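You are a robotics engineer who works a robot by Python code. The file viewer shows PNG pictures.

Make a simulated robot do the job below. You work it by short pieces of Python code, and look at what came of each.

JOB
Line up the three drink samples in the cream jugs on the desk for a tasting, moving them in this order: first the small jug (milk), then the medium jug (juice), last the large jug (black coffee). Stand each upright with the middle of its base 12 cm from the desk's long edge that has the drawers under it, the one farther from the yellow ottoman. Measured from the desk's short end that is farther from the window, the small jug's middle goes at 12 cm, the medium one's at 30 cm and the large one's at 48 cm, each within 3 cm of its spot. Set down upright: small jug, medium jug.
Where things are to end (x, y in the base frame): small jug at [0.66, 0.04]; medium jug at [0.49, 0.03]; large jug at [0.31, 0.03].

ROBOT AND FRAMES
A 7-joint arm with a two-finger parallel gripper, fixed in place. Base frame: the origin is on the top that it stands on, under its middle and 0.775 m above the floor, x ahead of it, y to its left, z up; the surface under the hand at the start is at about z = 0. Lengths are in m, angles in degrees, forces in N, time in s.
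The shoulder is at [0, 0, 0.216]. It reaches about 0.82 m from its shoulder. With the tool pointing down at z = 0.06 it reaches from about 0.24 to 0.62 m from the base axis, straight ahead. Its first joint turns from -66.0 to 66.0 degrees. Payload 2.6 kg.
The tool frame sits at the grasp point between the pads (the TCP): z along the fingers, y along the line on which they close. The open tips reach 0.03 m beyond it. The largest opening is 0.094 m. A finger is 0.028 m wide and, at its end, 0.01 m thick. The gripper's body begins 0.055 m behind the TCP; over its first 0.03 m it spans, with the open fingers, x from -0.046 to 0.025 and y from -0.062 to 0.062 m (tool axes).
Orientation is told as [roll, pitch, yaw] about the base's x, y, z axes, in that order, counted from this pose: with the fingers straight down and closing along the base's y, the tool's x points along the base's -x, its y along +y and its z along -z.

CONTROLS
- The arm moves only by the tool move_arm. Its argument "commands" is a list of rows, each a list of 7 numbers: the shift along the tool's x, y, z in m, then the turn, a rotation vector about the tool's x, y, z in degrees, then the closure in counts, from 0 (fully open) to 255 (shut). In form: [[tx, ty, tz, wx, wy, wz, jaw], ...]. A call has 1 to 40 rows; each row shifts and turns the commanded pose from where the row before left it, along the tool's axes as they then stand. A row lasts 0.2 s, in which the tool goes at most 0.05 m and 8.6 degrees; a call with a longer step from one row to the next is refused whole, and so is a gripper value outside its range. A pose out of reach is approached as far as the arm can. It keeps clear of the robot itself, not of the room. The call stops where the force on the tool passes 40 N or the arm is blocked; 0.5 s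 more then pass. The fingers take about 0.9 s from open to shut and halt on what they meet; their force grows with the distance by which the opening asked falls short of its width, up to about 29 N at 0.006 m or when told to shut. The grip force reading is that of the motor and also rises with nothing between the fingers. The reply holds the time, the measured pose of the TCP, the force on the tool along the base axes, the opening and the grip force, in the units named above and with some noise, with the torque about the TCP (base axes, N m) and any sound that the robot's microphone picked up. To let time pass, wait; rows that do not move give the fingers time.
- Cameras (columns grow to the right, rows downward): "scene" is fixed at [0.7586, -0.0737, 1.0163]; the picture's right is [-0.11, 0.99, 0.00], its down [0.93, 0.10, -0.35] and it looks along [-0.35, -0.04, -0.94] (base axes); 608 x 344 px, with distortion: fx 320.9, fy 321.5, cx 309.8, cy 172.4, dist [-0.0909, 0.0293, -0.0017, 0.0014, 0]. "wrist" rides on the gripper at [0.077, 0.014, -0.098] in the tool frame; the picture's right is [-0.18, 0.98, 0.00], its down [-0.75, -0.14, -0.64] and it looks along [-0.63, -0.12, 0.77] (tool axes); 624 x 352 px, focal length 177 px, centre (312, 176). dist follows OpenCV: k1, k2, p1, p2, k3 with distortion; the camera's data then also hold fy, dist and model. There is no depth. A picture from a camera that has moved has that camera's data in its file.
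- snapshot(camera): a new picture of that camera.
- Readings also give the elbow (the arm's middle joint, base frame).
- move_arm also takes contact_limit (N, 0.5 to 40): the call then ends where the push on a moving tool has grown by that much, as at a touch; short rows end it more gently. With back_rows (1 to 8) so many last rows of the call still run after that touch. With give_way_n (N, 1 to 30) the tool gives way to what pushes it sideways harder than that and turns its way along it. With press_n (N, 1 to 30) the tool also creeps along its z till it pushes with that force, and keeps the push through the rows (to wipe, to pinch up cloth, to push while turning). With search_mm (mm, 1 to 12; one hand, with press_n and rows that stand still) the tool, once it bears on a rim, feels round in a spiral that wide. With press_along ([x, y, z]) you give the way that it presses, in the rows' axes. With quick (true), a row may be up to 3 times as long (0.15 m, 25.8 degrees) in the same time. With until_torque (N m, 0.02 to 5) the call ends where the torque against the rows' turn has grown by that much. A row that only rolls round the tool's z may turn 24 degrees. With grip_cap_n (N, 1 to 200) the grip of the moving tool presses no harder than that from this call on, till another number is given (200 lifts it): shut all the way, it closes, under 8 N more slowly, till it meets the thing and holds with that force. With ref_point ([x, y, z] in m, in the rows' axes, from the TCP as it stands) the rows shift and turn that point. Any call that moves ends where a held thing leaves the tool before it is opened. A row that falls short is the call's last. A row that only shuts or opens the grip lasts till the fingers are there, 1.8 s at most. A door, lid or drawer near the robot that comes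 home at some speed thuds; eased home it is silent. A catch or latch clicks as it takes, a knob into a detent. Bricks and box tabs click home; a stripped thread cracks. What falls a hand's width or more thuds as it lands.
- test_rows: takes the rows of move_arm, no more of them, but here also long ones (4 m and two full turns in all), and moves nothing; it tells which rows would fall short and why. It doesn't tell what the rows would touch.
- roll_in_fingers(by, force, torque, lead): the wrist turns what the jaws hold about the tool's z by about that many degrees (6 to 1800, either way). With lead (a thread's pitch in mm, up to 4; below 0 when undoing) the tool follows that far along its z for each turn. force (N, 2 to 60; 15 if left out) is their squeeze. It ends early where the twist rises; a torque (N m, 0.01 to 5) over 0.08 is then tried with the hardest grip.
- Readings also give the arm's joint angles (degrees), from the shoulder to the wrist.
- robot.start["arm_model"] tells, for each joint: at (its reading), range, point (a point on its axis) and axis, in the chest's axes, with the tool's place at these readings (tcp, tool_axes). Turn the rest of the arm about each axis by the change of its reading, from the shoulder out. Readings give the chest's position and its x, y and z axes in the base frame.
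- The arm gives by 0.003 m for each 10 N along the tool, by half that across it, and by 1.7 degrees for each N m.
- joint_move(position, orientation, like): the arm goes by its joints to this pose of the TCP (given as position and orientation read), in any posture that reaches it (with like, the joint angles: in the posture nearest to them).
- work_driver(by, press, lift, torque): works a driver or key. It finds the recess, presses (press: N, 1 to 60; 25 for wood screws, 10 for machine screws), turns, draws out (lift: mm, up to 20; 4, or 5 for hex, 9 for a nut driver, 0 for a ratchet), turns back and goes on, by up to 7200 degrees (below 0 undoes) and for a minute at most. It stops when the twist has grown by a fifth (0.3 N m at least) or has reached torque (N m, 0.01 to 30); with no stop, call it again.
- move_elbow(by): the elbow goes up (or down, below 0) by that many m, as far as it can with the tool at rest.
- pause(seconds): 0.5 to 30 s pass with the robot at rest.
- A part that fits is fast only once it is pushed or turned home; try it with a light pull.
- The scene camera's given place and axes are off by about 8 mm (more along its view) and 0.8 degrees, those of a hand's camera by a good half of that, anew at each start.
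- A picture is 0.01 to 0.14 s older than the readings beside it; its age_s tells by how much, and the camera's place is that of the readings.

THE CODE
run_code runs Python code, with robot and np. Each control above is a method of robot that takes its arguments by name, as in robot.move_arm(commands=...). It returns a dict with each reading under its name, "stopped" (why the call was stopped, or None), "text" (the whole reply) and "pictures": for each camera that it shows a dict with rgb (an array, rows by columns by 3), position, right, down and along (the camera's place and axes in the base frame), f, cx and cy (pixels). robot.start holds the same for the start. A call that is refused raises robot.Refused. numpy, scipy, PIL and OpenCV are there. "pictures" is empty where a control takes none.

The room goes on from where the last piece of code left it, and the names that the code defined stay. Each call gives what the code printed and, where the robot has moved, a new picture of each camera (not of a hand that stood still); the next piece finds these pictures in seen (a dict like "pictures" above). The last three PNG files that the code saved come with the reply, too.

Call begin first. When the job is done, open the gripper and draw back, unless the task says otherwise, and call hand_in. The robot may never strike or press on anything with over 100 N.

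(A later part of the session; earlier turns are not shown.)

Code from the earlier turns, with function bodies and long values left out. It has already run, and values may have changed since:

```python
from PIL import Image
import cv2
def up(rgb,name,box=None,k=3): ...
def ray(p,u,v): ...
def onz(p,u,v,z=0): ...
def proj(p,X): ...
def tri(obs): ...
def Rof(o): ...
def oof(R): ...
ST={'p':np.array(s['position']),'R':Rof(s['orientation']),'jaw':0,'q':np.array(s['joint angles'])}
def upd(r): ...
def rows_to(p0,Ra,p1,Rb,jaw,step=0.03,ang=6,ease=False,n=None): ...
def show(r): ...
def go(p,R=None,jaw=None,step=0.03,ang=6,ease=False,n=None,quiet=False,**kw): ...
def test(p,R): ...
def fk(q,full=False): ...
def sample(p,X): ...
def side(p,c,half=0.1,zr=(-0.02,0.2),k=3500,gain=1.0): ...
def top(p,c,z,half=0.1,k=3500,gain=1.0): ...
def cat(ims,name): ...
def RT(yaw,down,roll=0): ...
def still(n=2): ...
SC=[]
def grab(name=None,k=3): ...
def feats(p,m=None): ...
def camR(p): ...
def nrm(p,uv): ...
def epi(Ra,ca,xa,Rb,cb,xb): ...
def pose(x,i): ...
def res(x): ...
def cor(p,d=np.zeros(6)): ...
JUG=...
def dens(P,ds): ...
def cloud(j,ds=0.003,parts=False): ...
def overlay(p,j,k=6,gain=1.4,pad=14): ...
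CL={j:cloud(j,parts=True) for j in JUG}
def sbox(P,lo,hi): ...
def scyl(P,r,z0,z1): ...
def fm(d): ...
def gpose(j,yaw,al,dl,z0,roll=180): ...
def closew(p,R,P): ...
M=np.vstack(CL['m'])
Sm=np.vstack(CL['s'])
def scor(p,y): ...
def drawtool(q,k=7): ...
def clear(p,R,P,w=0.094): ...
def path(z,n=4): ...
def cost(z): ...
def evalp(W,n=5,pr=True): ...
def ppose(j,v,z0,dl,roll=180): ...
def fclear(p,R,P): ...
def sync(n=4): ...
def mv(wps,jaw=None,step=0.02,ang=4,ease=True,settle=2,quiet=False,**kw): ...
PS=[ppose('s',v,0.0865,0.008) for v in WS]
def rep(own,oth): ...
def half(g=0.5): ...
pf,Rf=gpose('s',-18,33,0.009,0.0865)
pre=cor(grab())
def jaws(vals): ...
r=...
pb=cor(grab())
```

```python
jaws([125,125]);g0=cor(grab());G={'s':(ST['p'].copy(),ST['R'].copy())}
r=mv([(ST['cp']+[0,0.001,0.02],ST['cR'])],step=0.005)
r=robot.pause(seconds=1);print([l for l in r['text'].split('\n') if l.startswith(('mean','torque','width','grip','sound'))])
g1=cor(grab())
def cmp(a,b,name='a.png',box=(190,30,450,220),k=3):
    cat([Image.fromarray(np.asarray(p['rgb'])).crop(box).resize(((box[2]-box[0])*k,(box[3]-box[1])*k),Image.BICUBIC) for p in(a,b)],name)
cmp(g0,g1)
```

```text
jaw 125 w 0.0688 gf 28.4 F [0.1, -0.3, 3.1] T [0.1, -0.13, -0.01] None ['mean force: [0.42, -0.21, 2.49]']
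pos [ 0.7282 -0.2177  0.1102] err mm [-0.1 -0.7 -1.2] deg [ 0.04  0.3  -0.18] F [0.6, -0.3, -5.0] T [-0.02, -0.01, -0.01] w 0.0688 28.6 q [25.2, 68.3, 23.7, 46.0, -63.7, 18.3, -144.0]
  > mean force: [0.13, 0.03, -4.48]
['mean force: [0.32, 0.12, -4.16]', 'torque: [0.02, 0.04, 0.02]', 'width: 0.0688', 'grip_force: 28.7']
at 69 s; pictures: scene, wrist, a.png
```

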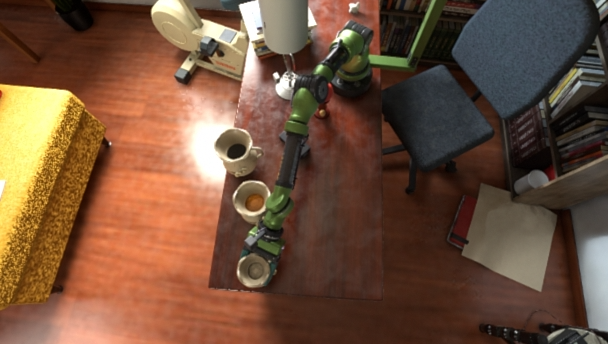

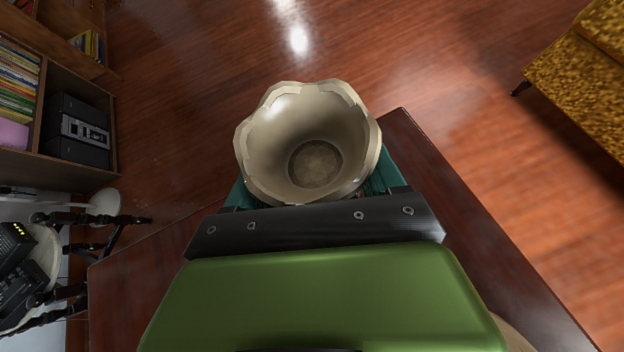

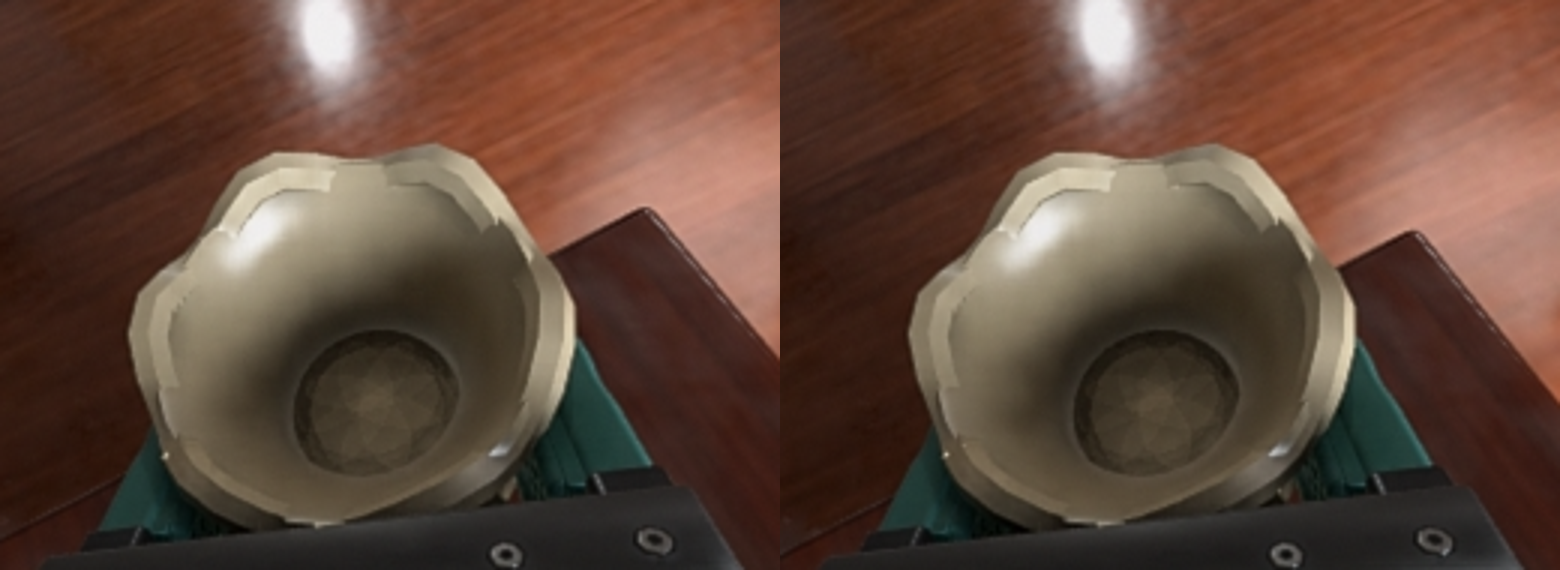

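```python
def testw(wps):
    rows=[];p0,Ra=ST['cp'],ST['cR']
    for p,R in wps: rows+=rows_to(p0,Ra,p,R,ST['jaw'],0.05,8);p0,Ra=np.array(p,float),R
    t=robot.test_rows(commands=rows)['text'];print(t);return t.startswith('every row')
gp,gR=G['s'];off=gp-np.array([0.7355,-0.2190,0])
T={'s':np.array([0.66,0.037,0]),'m':np.array([0.485,0.03,0]),'l':np.array([0.308,0.024,0])}
w=[(gp+[-0.002,0.005,0.05],gR),(T['s']+off+[0,0,0.04],gR)]
if testw(w):
    mv(w[:1],step=0.008);mv(w[1:],step=0.013)
g2=cor(grab());cmp(g0,g2)
```

```text
every row is in reach
pos [ 0.7252 -0.2107  0.1416] err mm [-0.8  1.8 -1.7] deg [ 0.02 -0.11  0.18] F [-0.1, 0.1, -4.1] T [0.03, 0.01, -0.01] w 0.0688 28.6 q [25.8, 64.6, 25.1, 48.0, -62.9, 20.4, -145.9]
  > mean force: [-0.11, 0.03, -3.84]
pos [0.6514 0.0385 0.134 ] err mm [-1.1  0.   0.7] deg [0.09 0.28 0.1 ] F [-0.2, 0.0, -4.0] T [0.04, 0.07, 0.0] w 0.0679 29.1 q [-29.0, 49.1, -28.9, 82.8, -74.6, 10.8, -78.0]
  > mean force: [0.33, 0.01, -4.32]
at 78 s; pictures: scene, wrist, a.png
```

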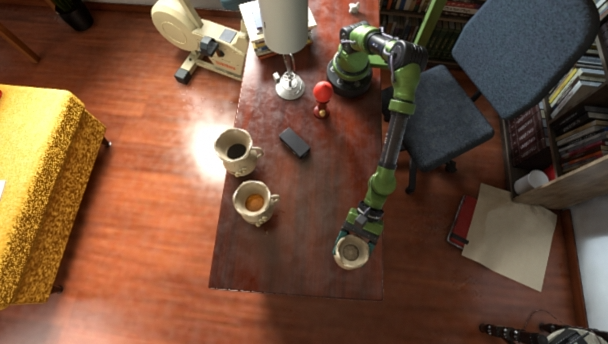

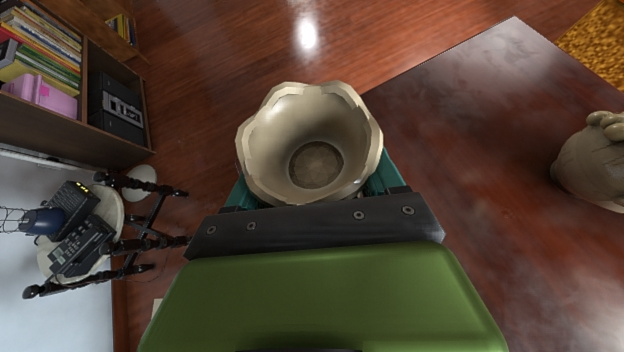

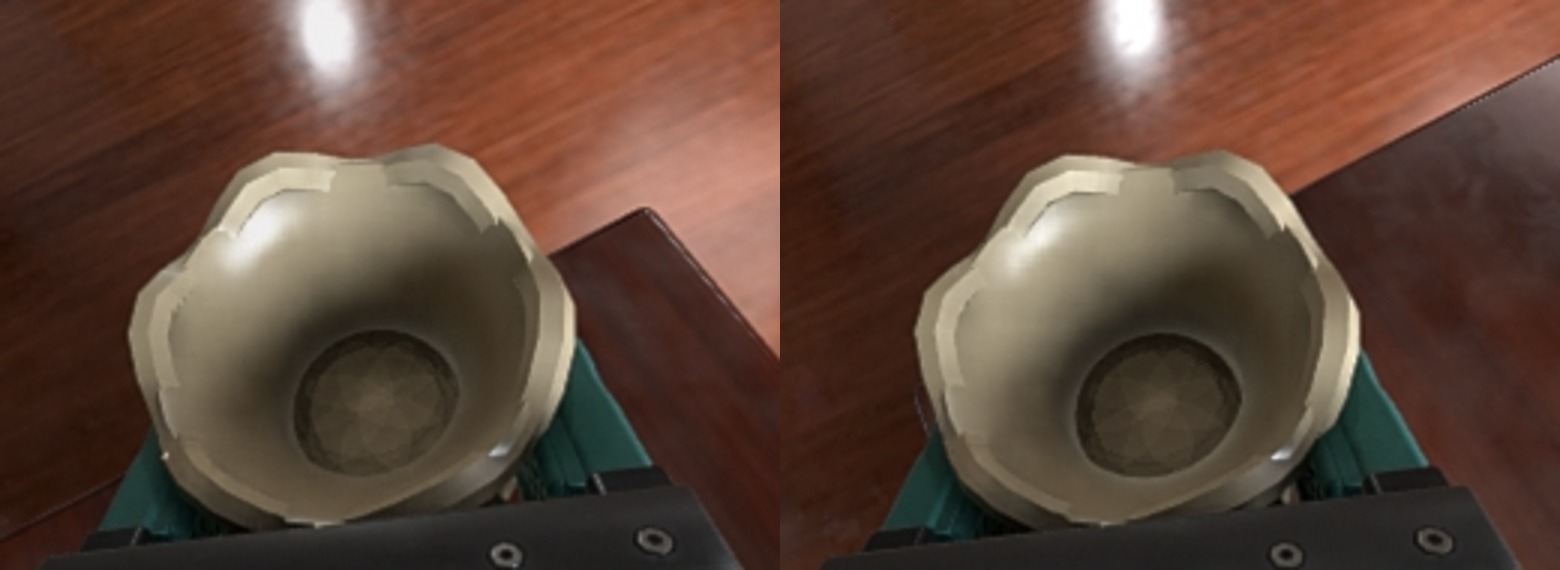

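```python
def force(t=0.6):
    r=robot.pause(seconds=t);upd(r);print('z %.4f'%r['position'][2],'meanF',r.get('mean force'),'T',r['torque'],'w',r['width'],[l for l in r['text'].split('\n') if 'sound' in l.lower() or 'hear' in l.lower()]);return np.array(r['mean force'])
print(gp,list(r.keys()))
pt=T['s']+off
mv([(pt+[0,0,0.008],gR)],step=0.006,contact_limit=3);force()
for i in range(10):
    r=mv([(ST['cp']+[0,0,-0.0015],gR)],step=0.001,ease=False,quiet=True);f=force()
    if f[2]>-1.0:break
g3=cor(grab());cmp(g2,g3)
```

```text
[ 0.728  -0.2175  0.0933] ['stopped', 'text', 'clock', 'position', 'orientation', 'wrist_force', 'mean force', 'torque', 'width', 'grip_force', 'joint angles', 'elbow', 'chest position', 'chest axes', 'pictures']
pos [0.6519 0.0387 0.1004] err mm [-0.6  0.2 -0.9] deg [0.09 0.28 0.2 ] F [-0.3, -0.1, -4.2] T [0.0, 0.01, 0.02] w 0.0679 29.3 q [-36.2, 57.0, -41.1, 83.0, -75.8, 2.3, -62.3]
  > mean force: [0.47, -0.26, -4.25]
z 0.1006 meanF [0.22, 0.06, -3.96] T [-0.02, 0.05, -0.05] w 0.0679 []
z 0.0994 meanF [0.1, -0.22, -4.08] T [-0.04, 0.03, 0.02] w 0.0679 []
z 0.0989 meanF [-0.3, 0.25, -3.76] T [-0.01, 0.02, 0.0] w 0.0679 []
z 0.0985 meanF [0.12, -0.55, -4.16] T [0.04, 0.03, 0.01] w 0.0679 []
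z 0.0958 meanF [0.05, 0.2, -4.22] T [0.0, 0.02, 0.01] w 0.0679 []
z 0.0955 meanF [-0.13, -0.1, -3.16] T [0.02, -0.01, 0.0] w 0.0679 []
z 0.0943 meanF [-0.92, 1.08, 1.46] T [0.07, -0.06, 0.04] w 0.0679 []
at 90 s; pictures: scene, wrist, a.png
```

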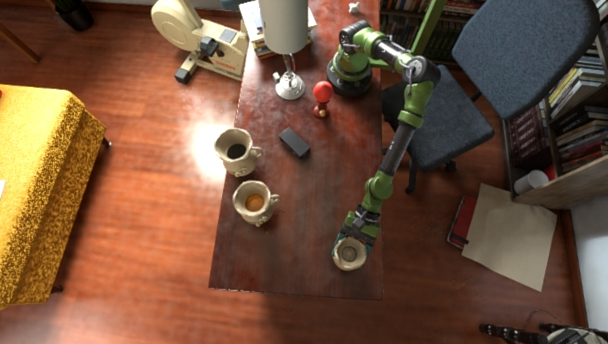

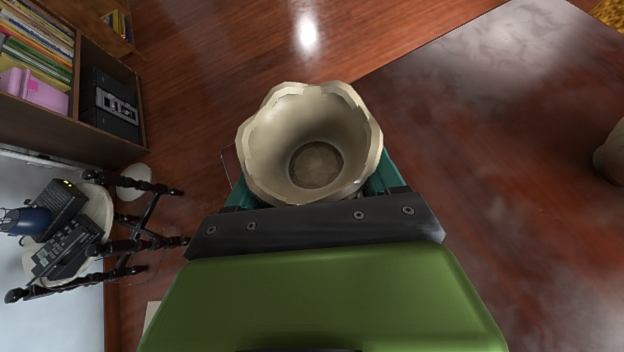

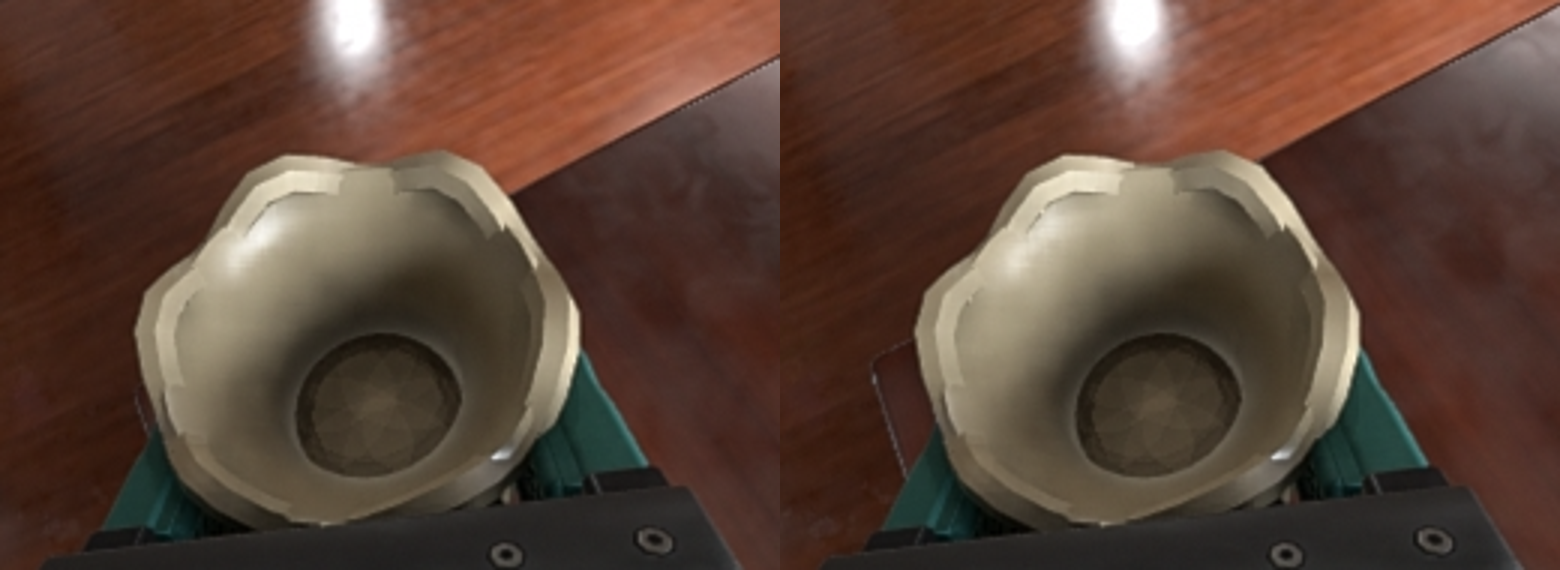

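```python
jaws([90,90]);jaws([80,80]);jaws([70,70]);jaws([60,60]);jaws([50,40,20,0,0])
g4=cor(grab());cmp(g3,g4);print(ST['p'],ST['cp'],ST['r']['elbow'])
JS=dict(JUG['s']);JS['c']=[0.659,0.037];JS['h']=197
cat([overlay(g4,JS,gain=1.0)],'b.png')
```

```text
jaw 90 w 0.0679 gf 29.0 F [-0.2, 0.1, -3.2] T [0.02, 0.0, -0.02] None ['mean force: [0.06, -0.03, -2.81]']
jaw 80 w 0.0679 gf 14.4 F [-0.3, -0.4, -3.8] T [-0.01, 0.04, -0.02] None ['mean force: [0.2, 0.16, -3.8]']
jaw 70 w 0.0695 gf 8.6 F [-0.7, 0.4, 1.1] T [-0.05, -0.04, -0.03] None ['mean force: [-0.71, 0.07, -0.46]']
jaw 60 w 0.0725 gf 0.1 F [0.7, -0.4, -0.4] T [0.0, 0.02, -0.05] None ['mean force: [-0.2, 0.27, 0.52]']
jaw 0 w 0.0941 gf 0.0 F [-0.1, 0.1, -0.4] T [0.01, 0.01, 0.01] None ['mean force: [0.17, -0.14, -0.13]']
[0.651  0.0379 0.0947] [0.6525 0.0385 0.0923] [0.2299, 0.1579, 0.3523]
at 97 s; pictures: scene, wrist, a.png, b.png
```

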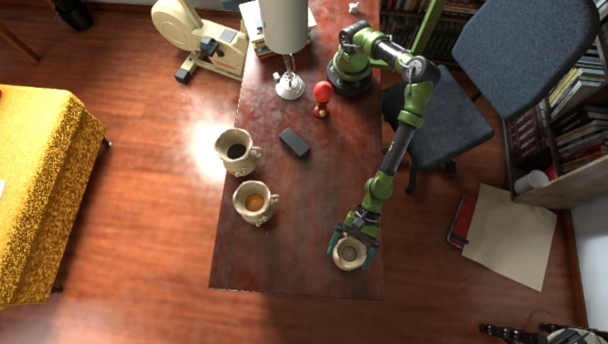

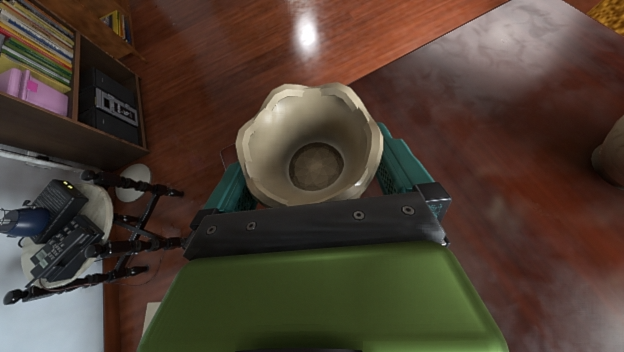

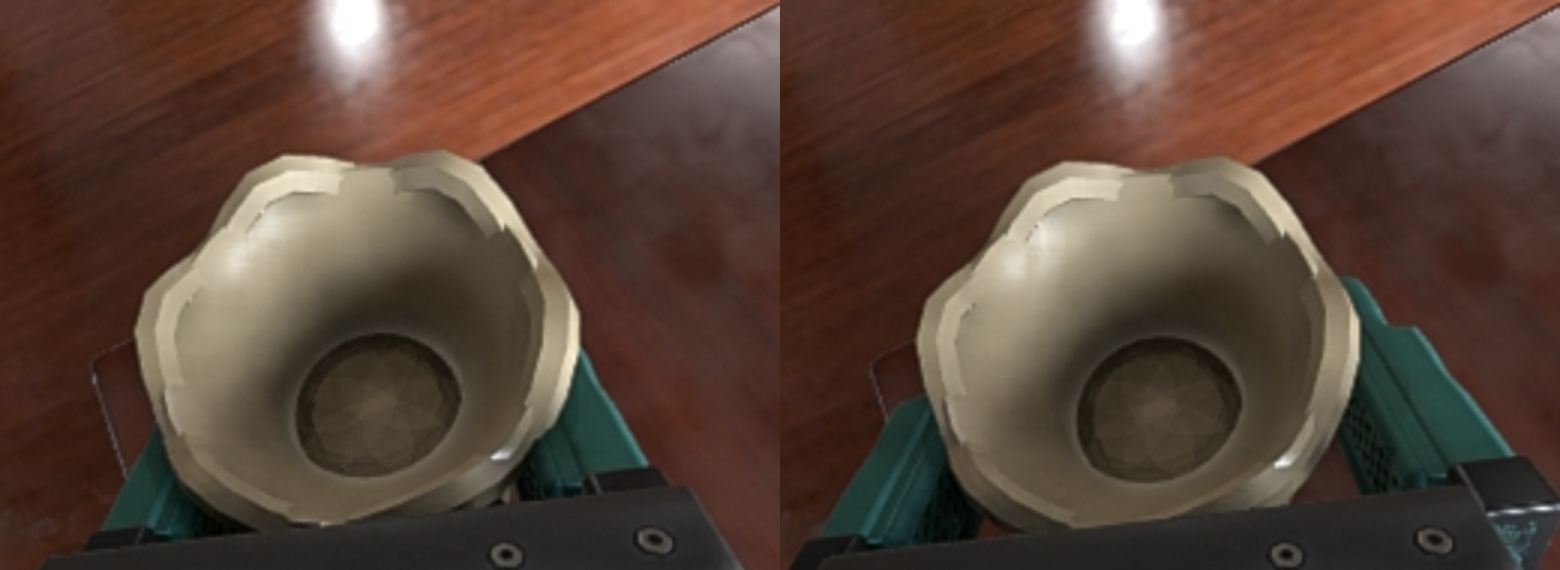

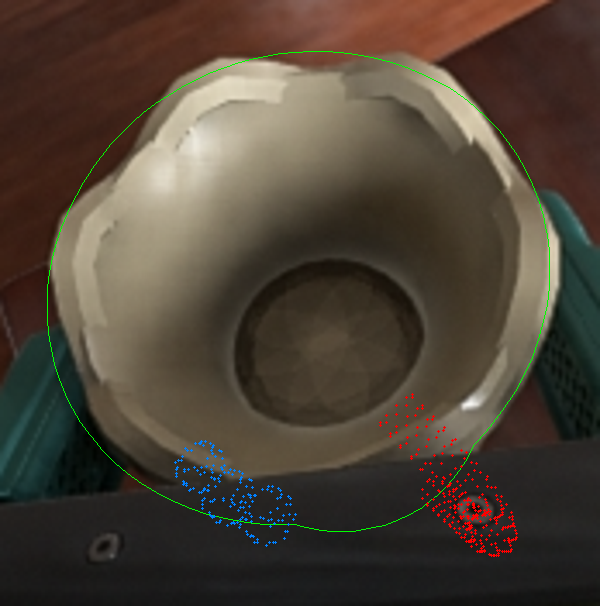

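```python
JUG['s']=JS;CL['s']=cloud('s',parts=True);Sm=np.vstack(CL['s']);Lg=np.vstack(CL['l'])
f=np.array([np.cos(np.radians(-18)),np.sin(np.radians(-18)),0]);p0=ST['cp'].copy()
w=[(p0-f*0.03+[0,0,0.008],gR),(p0-f*0.085+[0,0,0.04],gR),(p0-f*0.10+[0,0,0.12],gR)]
for p,R in w: print(fm(clear(p,R,Sm)))
if testw(w):
    mv(w[:1],step=0.005,contact_limit=3);mv(w[1:2],step=0.01);g5=cor(grab());mv(w[2:],step=0.02)
cat([overlay(g5,'s',gain=1.0)],'b.png')
def edges(p,R,P):
    Q=(P-p)@R;m=(abs(Q[:,0])<.014)&(Q[:,2]<.03)&(Q[:,2]>-.055);Q=Q[m];Z=P[m,2];zc=(p+R[:,2]*0.015)[2]
    o=[]
    for mm in(Z>zc,Z<=zc):
        i=abs(Q[mm,1]).argmax();o.append('%.1f@z%.0f'%(abs(Q[mm,1][i])*1e3,Q[mm,2][i]*1e3))
    return o
FINE={j:cloud(j,0.001,True) for j in 'ml'}
for yaw in(-69,-82):
  for al in(15,20,25,30):
   for z0 in(0.104,0.109):
    p,R=gpose('m',yaw,al,0.018,z0)
    a=clear(p,R,M)
    print(yaw,al,z0,'palm %.1f motor %.1f'%(a['body']*1e3,a['motor']*1e3),'up/low',edges(p,R,FINE['m'][0]),'han',*closew(p,R,CL['m'][1]),'| large %.1f small %.1f'%(min(clear(p,R,Lg).values())*1e3,min(clear(p,R,Sm).values())*1e3))
```

```text
fing 11.1 body 34.8 motor 49.8 wrist 79.8 cam 70.5
fing 30.4 body 98.3 motor 106.1 wrist 143.3 cam 133.5
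fing 80.5 body 154.9 motor 154.5 wrist 199.5 cam 200.1
every row is in reach
pos [0.6233 0.0486 0.1013] err mm [-0.7  0.8  1. ] deg [ 0.05 -0.02  0.08] F [-0.1, -0.2, 0.1] T [-0.04, 0.01, 0.0] w 0.0941 0.0 q [-48.9, 61.9, -57.0, 91.0, -63.5, -8.1, -57.8]
  > mean force: [-0.34, -0.2, -0.42]
pos [0.5696 0.065  0.1332] err mm [-2.1  0.2  0.9] deg [ 0.05 -0.02  0.08] F [0.2, -0.3, 0.4] T [0.02, -0.04, -0.01] w 0.0941 0.0 q [-60.6, 55.9, -63.7, 103.3, -61.3, -9.1, -60.0]
  > mean force: [0.18, -0.29, -0.07]
pos [0.5581 0.0691 0.2115] err mm [ 0.7 -0.3 -0.8] deg [ 0.03  0.09 -0.  ] F [0.3, 1.5, 0.2] T [-0.04, -0.02, -0.02] w 0.0941 0.1 q [-49.1, 29.8, -41.0, 103.2, -71.6, 15.8, -83.7]
  > mean force: [-0.12, -0.11, -0.48]
-69 15 0.104 palm -0.0 motor -0.0 up/low ['35.5@z11', '38.6@z26'] han -0.0052 0.0052 | large 48.5 small 122.9
-69 15 0.109 palm 1.3 motor 1.3 up/low ['36.9@z13', '36.6@z23'] han -0.0052 0.0052 | large 49.4 small 125.1
-69 20 0.104 palm 1.6 motor 1.6 up/low ['35.7@z9', '39.0@z27'] han -0.0052 0.0052 | large 49.1 small 131.1
-69 20 0.109 palm 3.4 motor 3.3 up/low ['36.9@z9', '36.8@z30'] han -0.0052 0.0052 | large 50.0 small 132.7
-69 25 0.104 palm 2.7 motor 3.6 up/low ['36.0@z7', '39.3@z29'] han -0.0052 0.0052 | large 49.2 small 138.0
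-69 25 0.109 palm 4.9 motor 5.7 up/low ['37.2@z7', '37.1@z29'] han -0.0052 0.0052 | large 50.0 small 140.0
-69 30 0.104 palm 1.0 motor 5.9 up/low ['36.3@z3', '39.2@z27'] han -0.0052 0.0052 | large 49.3 small 146.6
-69 30 0.109 palm 3.5 motor 8.4 up/low ['38.1@z-4', '37.3@z27'] han -0.0052 0.0052 | large 50.1 small 147.7
-82 15 0.104 palm 1.9 motor 1.9 up/low ['35.6@z12', '38.7@z28'] han 0.0026 0.0206 | large 51.0 small 80.8
-82 15 0.109 palm 3.1 motor 3.1 up/low ['36.8@z12', '36.7@z26'] han 0.0026 0.0202 | large 51.9 small 82.3
-82 20 0.104 palm 3.4 motor 3.4 up/low ['35.8@z10', '39.1@z30'] han 0.0026 0.0202 | large 51.6 small 89.0
-82 20 0.109 palm 5.1 motor 5.1 up/low ['37.0@z10', '37.0@z28'] han 0.0026 0.0194 | large 52.5 small 91.1
-82 25 0.104 palm 2.8 motor 5.3 up/low ['36.0@z8', '39.4@z28'] han 0.0026 0.0194 | large 51.9 small 99.6
-82 25 0.109 palm 4.9 motor 7.4 up/low ['37.2@z8', '37.4@z30'] han 0.0026 0.0181 | large 52.9 small 102.1
-82 30 0.104 palm 1.1 motor 7.5 up/low ['36.3@z6', '39.8@z30'] han 0.0026 0.0181 | large 52.0 small 111.8
-82 30 0.109 palm 3.6 motor 10.0 up/low ['37.8@z-3', '37.5@z30'] han 0.0026 0.0169 | large 53.2 small 114.6
at 104 s; pictures: scene, wrist, b.png
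```

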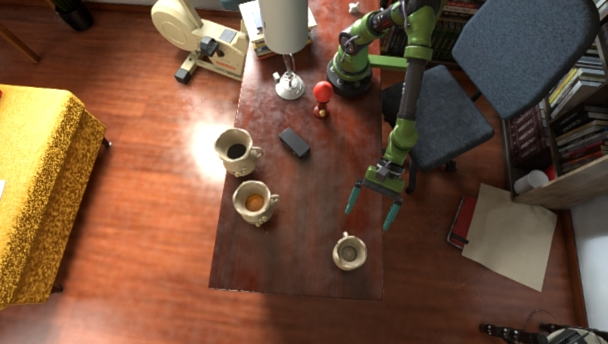

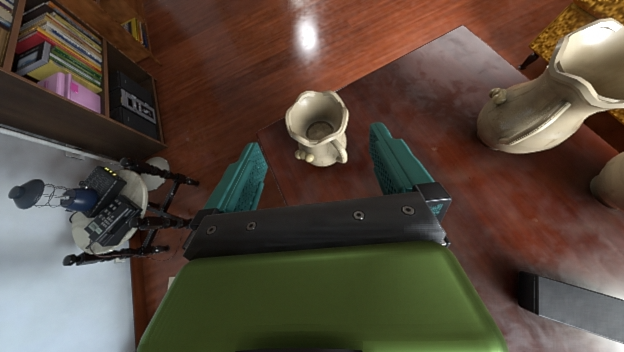

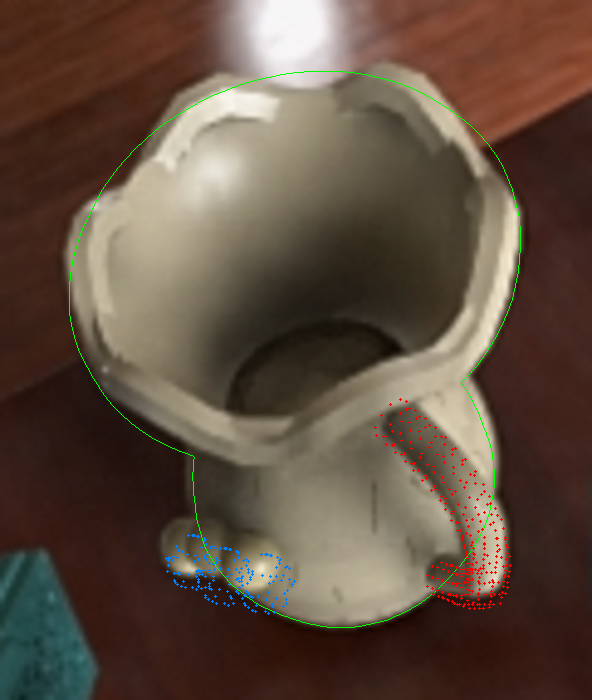

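```python
YM,AL,DL,Z0=-55,23,0.017,0.110
WM=[[YM,AL,.10,.10,0,0],[YM,AL,.085,.015,0,0],[YM,AL,.04,.004,0,0],[YM,AL,.015,0,0,0],[YM,AL,0,0,0,0]]
PM=[ppose('m',v,Z0,DL) for v in WM]
for p,R in PM: print(p,fm(clear(p,R,M)),'| large %.1f small %.1f'%(min(clear(p,R,Lg).values())*1e3,min(clear(p,R,Sm).values())*1e3))
print(edges(*PM[-1],FINE['m'][0]),closew(*PM[-1],CL['m'][1]))
if testw(PM):
    mv(PM[:1],step=0.03,ang=5);half(0.7);mv(PM[1:2],step=0.015);half(0.5);mv(PM[1:2])
pb=cor(grab())
cat([overlay(pb,'m',gain=1.0)],'a.png')
```

```text
[ 0.4787 -0.1571  0.2166] fing 63.2 body 136.3 motor 136.1 wrist 181.1 cam 182.4 | large 83.8 small 173.2
[ 0.4873 -0.1694  0.1316] fing 27.0 body 90.1 motor 90.8 wrist 134.1 cam 124.1 | large 69.2 small 147.5
[ 0.5131 -0.2062  0.1206] fing 15.3 body 43.8 motor 44.6 wrist 88.3 cam 78.3 | large 52.2 small 151.9
[ 0.5274 -0.2267  0.1166] fing 8.0 body 18.8 motor 20.0 wrist 63.8 cam 54.0 | large 45.2 small 159.4
[ 0.536  -0.239   0.1166] fing 8.4 body 4.9 motor 6.2 wrist 49.9 cam 41.3 | large 43.9 small 163.8
['37.3@z8', '36.6@z28'] (np.float64(-0.0199), np.float64(-0.0032))
every row is in reach
pos [ 0.4787 -0.1573  0.2186] err mm [ 0.  -0.2  2. ] deg [0.24 0.36 0.03] F [-0.4, -0.2, 0.5] T [-0.03, -0.02, 0.0] w 0.0941 0.0 q [-47.0, 33.7, -59.6, 114.8, -89.1, 27.7, -56.5]
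  > mean force: [-0.16, 0.1, 0.47]
pos [ 0.4875 -0.1687  0.1307] err mm [ 0.2  0.7 -0.9] deg [-0.37 -0.35  0.08] F [-0.3, 1.0, -0.5] T [-0.03, 0.02, 0.02] w 0.0941 0.1 q [-40.5, 49.5, -54.4, 114.8, -110.0, 24.0, -21.3]
  > mean force: [-0.46, -0.42, 0.29]
pos [ 0.4876 -0.1695  0.1314] err mm [ 0.3 -0.1 -0.2] deg [ 0.18 -0.26  0.14] F [0.5, -0.3, -0.2] T [0.02, -0.02, -0.01] w 0.0941 0.2 q [-40.3, 49.0, -54.5, 114.7, -109.8, 23.4, -21.5]
  > mean force: [0.2, -0.35, 0.05]
at 111 s; pictures: scene, wrist, a.png
```

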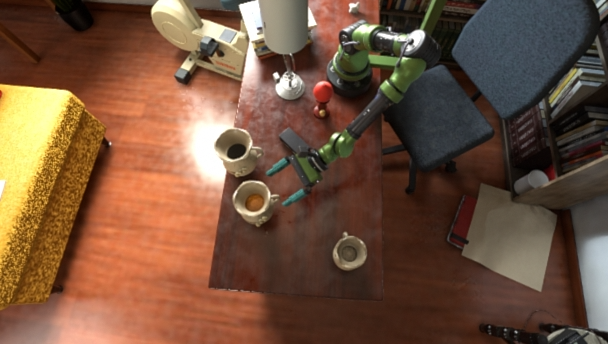

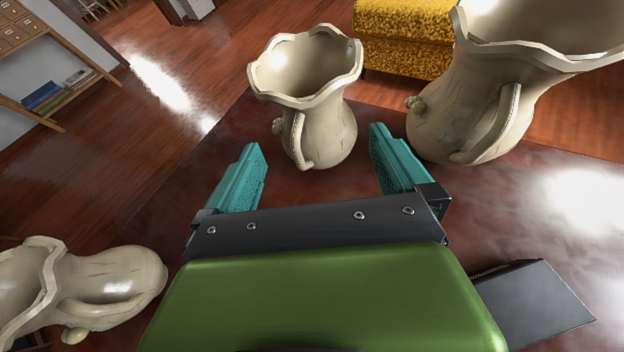

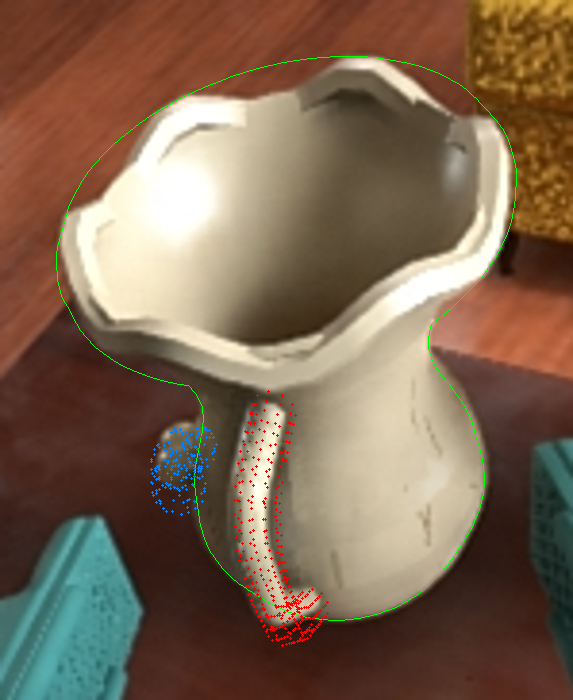

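```python
for i in(2,3,4):
    half(0.3);r=mv([PM[i]],step=0.005,ang=1.0,contact_limit=3)
    if r['stopped'] or rep(M,Lg)<0.004:break
pre=cor(grab())
print('neck',closew(ST['p'],ST['R'],FINE['m'][0]))
cat([overlay(pre,'m',gain=1.0)],'a.png')
up(SC[-1]['rgb'],'b.png',(200,110,370,280),5)
```

```text
pos [ 0.5124 -0.2058  0.1207] err mm [-0.7  0.4  0.1] deg [0.1  0.21 0.02] F [0.2, -1.0, 0.1] T [-0.01, -0.01, 0.02] w 0.0941 0.1 q [-31.6, 52.9, -51.8, 107.6, -113.7, 20.9, -18.3]
  > mean force: [-0.2, 0.08, -0.48]
   own fing 15.4 palm 44.4 motor 45.4 | other 52.1 fing
pos [ 0.5266 -0.2283  0.1164] err mm [-0.8 -1.6 -0.2] deg [0.1  0.21 0.02] F [0.6, -0.6, 0.4] T [0.04, 0.0, -0.01] w 0.0941 0.1 q [-26.9, 54.9, -50.6, 103.1, -115.0, 19.3, -17.4]
  > mean force: [-0.18, -0.11, -0.17]
   own fing 7.8 palm 17.8 motor 19.1 | other 43.5 fing
pos [ 0.5364 -0.238   0.1183] err mm [0.4 1.  1.7] deg [ 0.07  0.24 -0.07] F [-0.5, -0.3, -0.1] T [0.01, 0.02, -0.02] w 0.0941 0.0 q [-24.9, 56.1, -50.6, 100.3, -113.7, 17.9, -18.4]
  > mean force: [-0.4, -0.07, 0.07]
   own fing 7.0 palm 6.1 motor 7.4 | other 45.2 fing
neck (np.float64(-0.0368), np.float64(0.0391))
at 119 s; pictures: scene, wrist, a.png, b.png
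```

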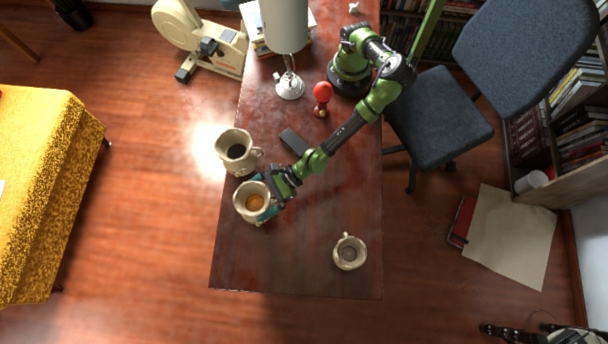

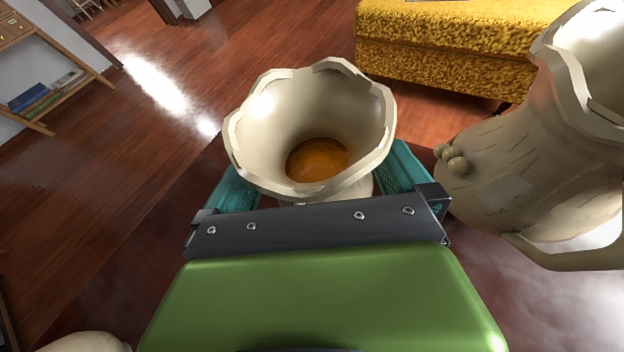

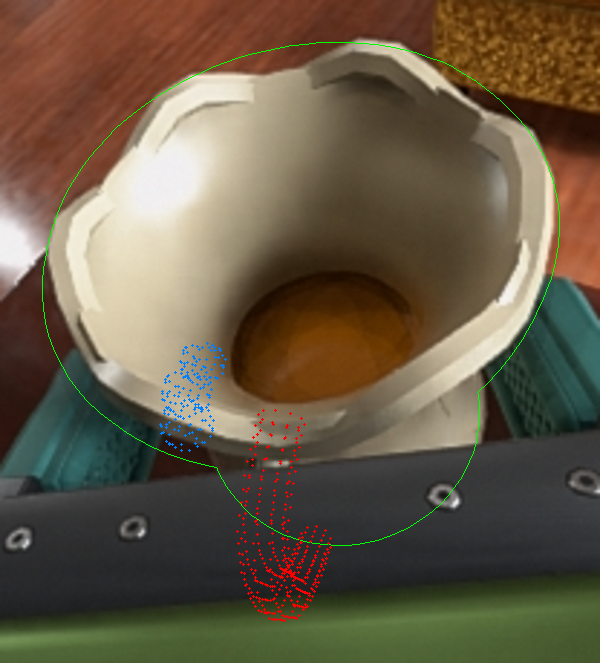

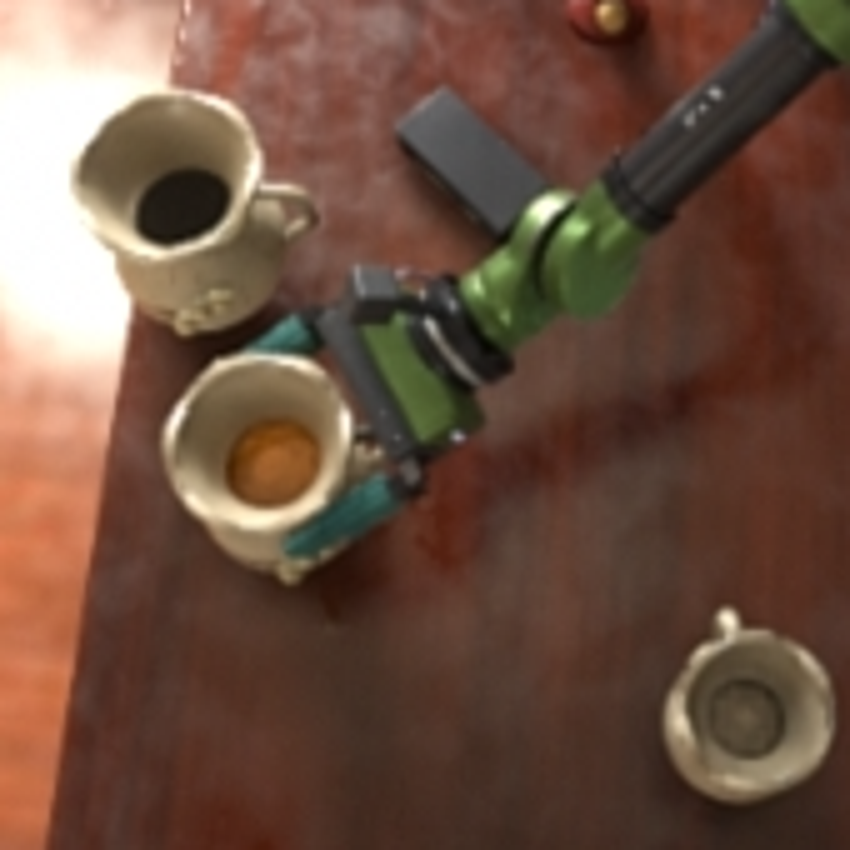

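```python
half(0.6);r=mv([gpose('m',YM,AL,0.015,Z0)],step=0.002,contact_limit=3);rep(M,Lg)
print('neck',closew(ST['p'],ST['R'],FINE['m'][0]))
pre=cor(grab())
for v in(15,30,40,50,60,70,80,92):
    r=jaws([v,v,v])
    if r['grip_force']>27:break
jaws([120,120]);g0=cor(grab());cmp(pre,g0);G['m']=(ST['p'].copy(),ST['R'].copy());print(G['m'][0])
```

```text
pos [ 0.5367 -0.2409  0.1146] err mm [-0.4 -0.4 -1.3] deg [-0.12 -0.18 -0.02] F [-0.5, 0.4, 1.1] T [0.03, 0.01, 0.01] w 0.0941 0.0 q [-24.3, 56.2, -49.9, 100.2, -115.8, 19.1, -16.9]
  > mean force: [-0.04, -0.11, 0.18]
   own fing 8.3 palm 2.4 motor 3.5 | other 43.0 fing
neck (np.float64(-0.0378), np.float64(0.0368))
jaw 15 w 0.0879 gf 0.0 F [0.1, -0.3, -0.4] T [0.0, 0.01, -0.02] None ['mean force: [-0.03, 0.19, 0.04]']
jaw 30 w 0.083 gf 0.2 F [0.0, -0.1, -0.7] T [0.01, 0.0, 0.04] None ['mean force: [0.32, 0.07, 0.06]']
jaw 40 w 0.0789 gf 0.0 F [1.1, 0.0, -0.1] T [0.02, -0.01, 0.01] None ['mean force: [-0.17, -0.21, 0.08]']
jaw 50 w 0.0782 gf 14.4 F [-0.1, 0.1, -0.2] T [-0.01, 0.03, -0.01] None ['mean force: [-0.28, -0.07, 0.19]']
jaw 60 w 0.0781 gf 28.2 F [0.4, -0.1, 0.9] T [-0.02, 0.01, 0.04] None ['mean force: [0.45, 0.21, 0.49]']
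jaw 120 w 0.0781 gf 28.5 F [0.4, 0.2, -0.4] T [-0.01, 0.01, -0.02] None ['mean force: [-0.19, 0.28, 0.05]']
[ 0.5366 -0.241   0.1147]
at 127 s; pictures: scene, wrist, a.png
```

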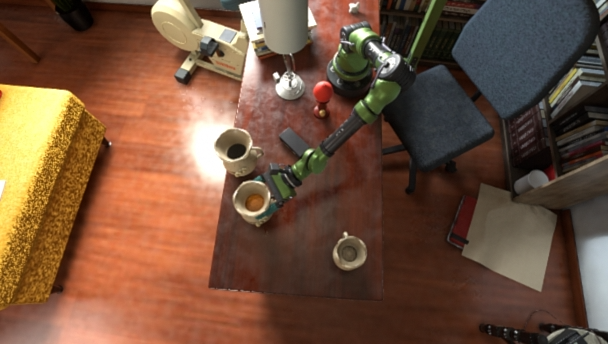

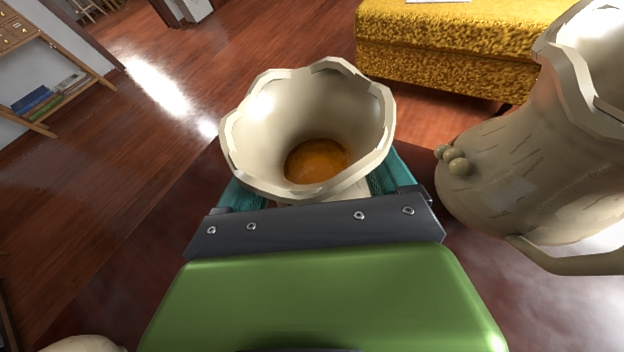

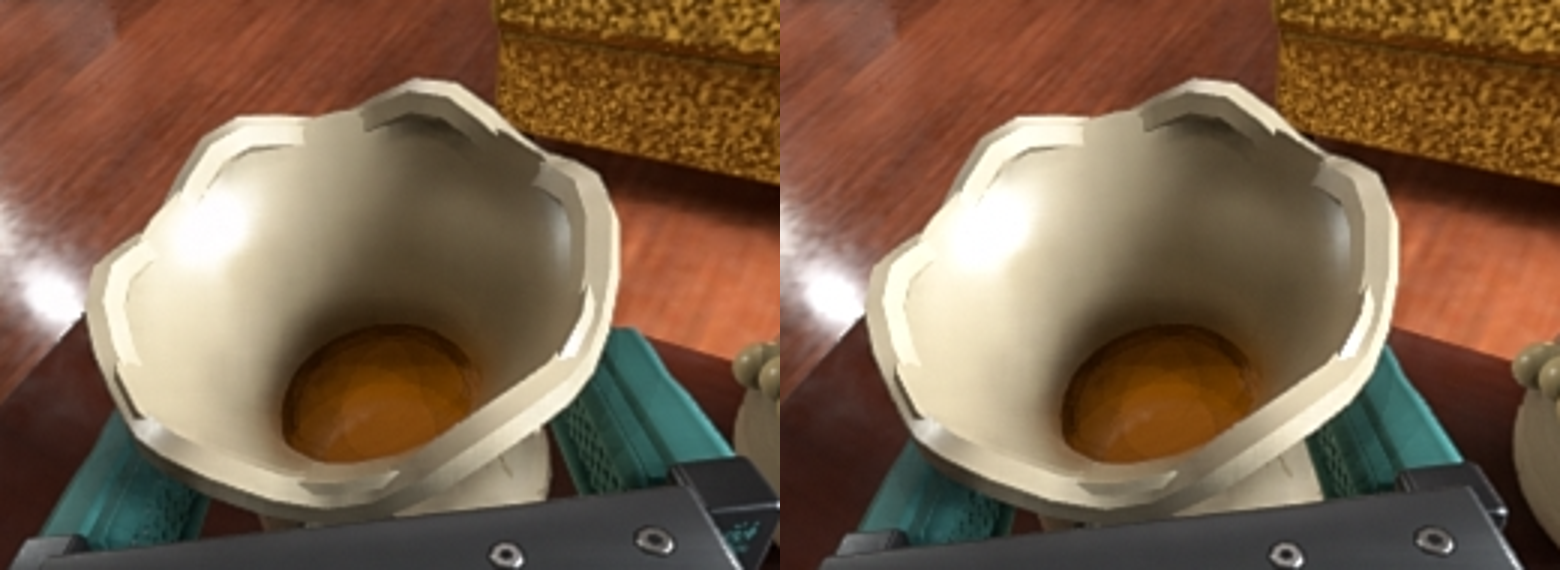

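```python
r=mv([(ST['cp']+[0,0,0.02],ST['cR'])],step=0.005);force(1.0)
g1=cor(grab());cmp(g0,g1)
gp,gR=G['m'];off=gp-np.r_[JUG['m']['c'],0]
w=[(gp+[-0.002,0.012,0.04],gR),(T['m']+off+[0,0,0.04],gR),(T['m']+off,gR)]
testw(w)
for t in np.linspace(0,1,8):
    p=w[0][0]*(1-t)+w[1][0]*t;print(p,'gripper-small %.0f  jug-small %.0f'%(1e3*min(clear(p,gR,Sm).values()),1e3*(np.linalg.norm((p-off)[:2]-JUG['s']['c'])-0.065-0.078)))
```

```text
pos [ 0.5357 -0.241   0.1348] err mm [-1.4 -0.5 -1.1] deg [ 0.01 -0.19  0.17] F [0.3, 0.1, -7.5] T [0.07, 0.07, 0.0] w 0.0782 28.2 q [-25.6, 54.4, -52.4, 100.4, -111.5, 16.4, -20.9]
  > mean force: [-0.21, -0.06, -7.81]
z 0.1348 meanF [-0.12, 0.01, -8.23] T [0.06, 0.05, 0.0] w 0.0782 []
every row is in reach
[ 0.5346 -0.229   0.1547] gripper-small 162  jug-small 157
[ 0.5263 -0.1905  0.1547] gripper-small 140  jug-small 126
[ 0.518  -0.1519  0.1547] gripper-small 121  jug-small 97
[ 0.5097 -0.1134  0.1547] gripper-small 102  jug-small 71
[ 0.5015 -0.0748  0.1547] gripper-small 84  jug-small 50
[ 0.4932 -0.0363  0.1547] gripper-small 74  jug-small 35
[0.4849 0.0023 0.1547] gripper-small 69  jug-small 29
[0.4766 0.0408 0.1547] gripper-small 77  jug-small 31
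at 130 s; pictures: scene, wrist, a.png
```

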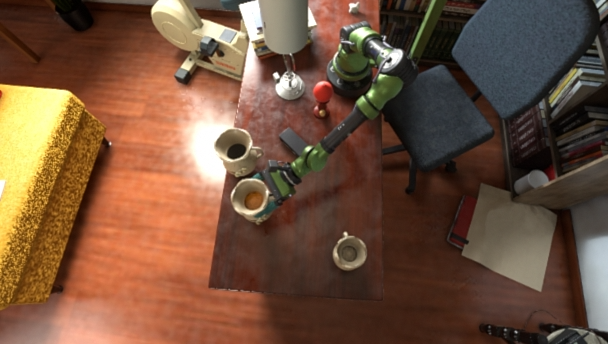

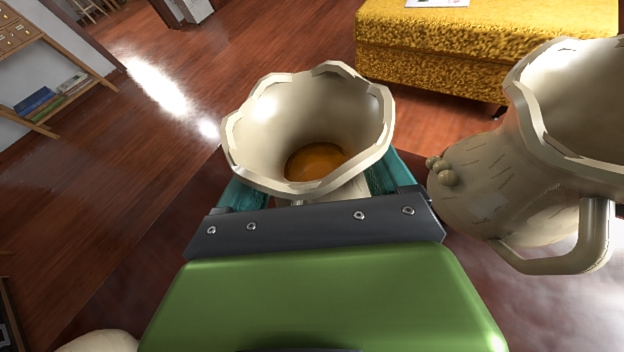

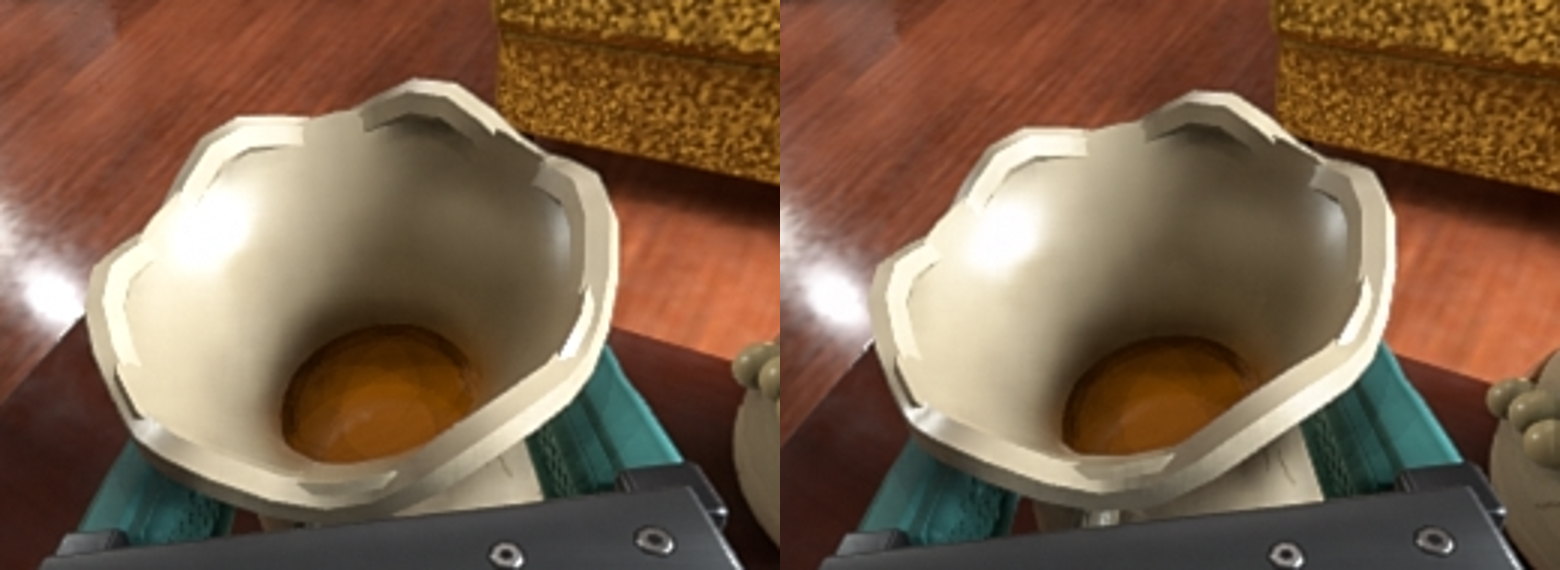

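```python
def shift(a,b,box):
    g=lambda p:cv2.cvtColor(np.asarray(p['rgb']).astype(np.uint8),cv2.COLOR_RGB2GRAY).astype(np.float32)
    x0,y0,x1,y1=box;t=g(a)[y0:y1,x0:x1];im=g(b)[y0-12:y1+12,x0-12:x1+12]
    t=cv2.resize(t,None,fx=4,fy=4,interpolation=cv2.INTER_CUBIC);im=cv2.resize(im,None,fx=4,fy=4,interpolation=cv2.INTER_CUBIC)
    _,mx,_,l=cv2.minMaxLoc(cv2.matchTemplate(im,t,cv2.TM_CCOEFF_NORMED));return (l[0]/4-12,l[1]/4-12,round(mx,2))
BX=(300,62,370,100)
force(2.0);g1b=cor(grab());print(shift(g0,g1,BX),shift(g0,g1b,BX))
if abs(shift(g1,g1b,BX)[1])<1:
    mv(w[:1],step=0.008);mv(w[1:2],step=0.012)
g2=cor(grab());cmp(g0,g2);print(shift(g0,g2,BX),ST['r']['elbow'])
```

```text
z 0.1348 meanF [0.13, -0.09, -7.9] T [0.08, 0.01, 0.0] w 0.0782 []
(-0.25, 2.75, 0.95) (0.0, 3.0, 0.95)
pos [ 0.5328 -0.2302  0.1544] err mm [-1.8 -1.2 -0.3] deg [-0.02  0.03  0.11] F [0.2, 0.4, -8.0] T [0.03, 0.06, 0.02] w 0.0782 28.6 q [-30.1, 53.7, -57.0, 101.6, -102.8, 13.4, -27.3]
  > mean force: [-0.34, -0.37, -7.99]
pos [0.4764 0.0406 0.1527] err mm [-0.2 -0.2 -2. ] deg [-0.02  0.03 -0.09] F [0.8, -0.6, -7.8] T [0.05, 0.02, 0.01] w 0.0782 28.1 q [-53.3, 39.8, -33.2, 106.1, -82.1, 60.8, -63.9]
  > mean force: [0.42, -0.03, -7.7]
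(-1.0, 2.25, 0.56) [0.1417, 0.1665, 0.4367]
at 143 s; pictures: scene, wrist, a.png
```

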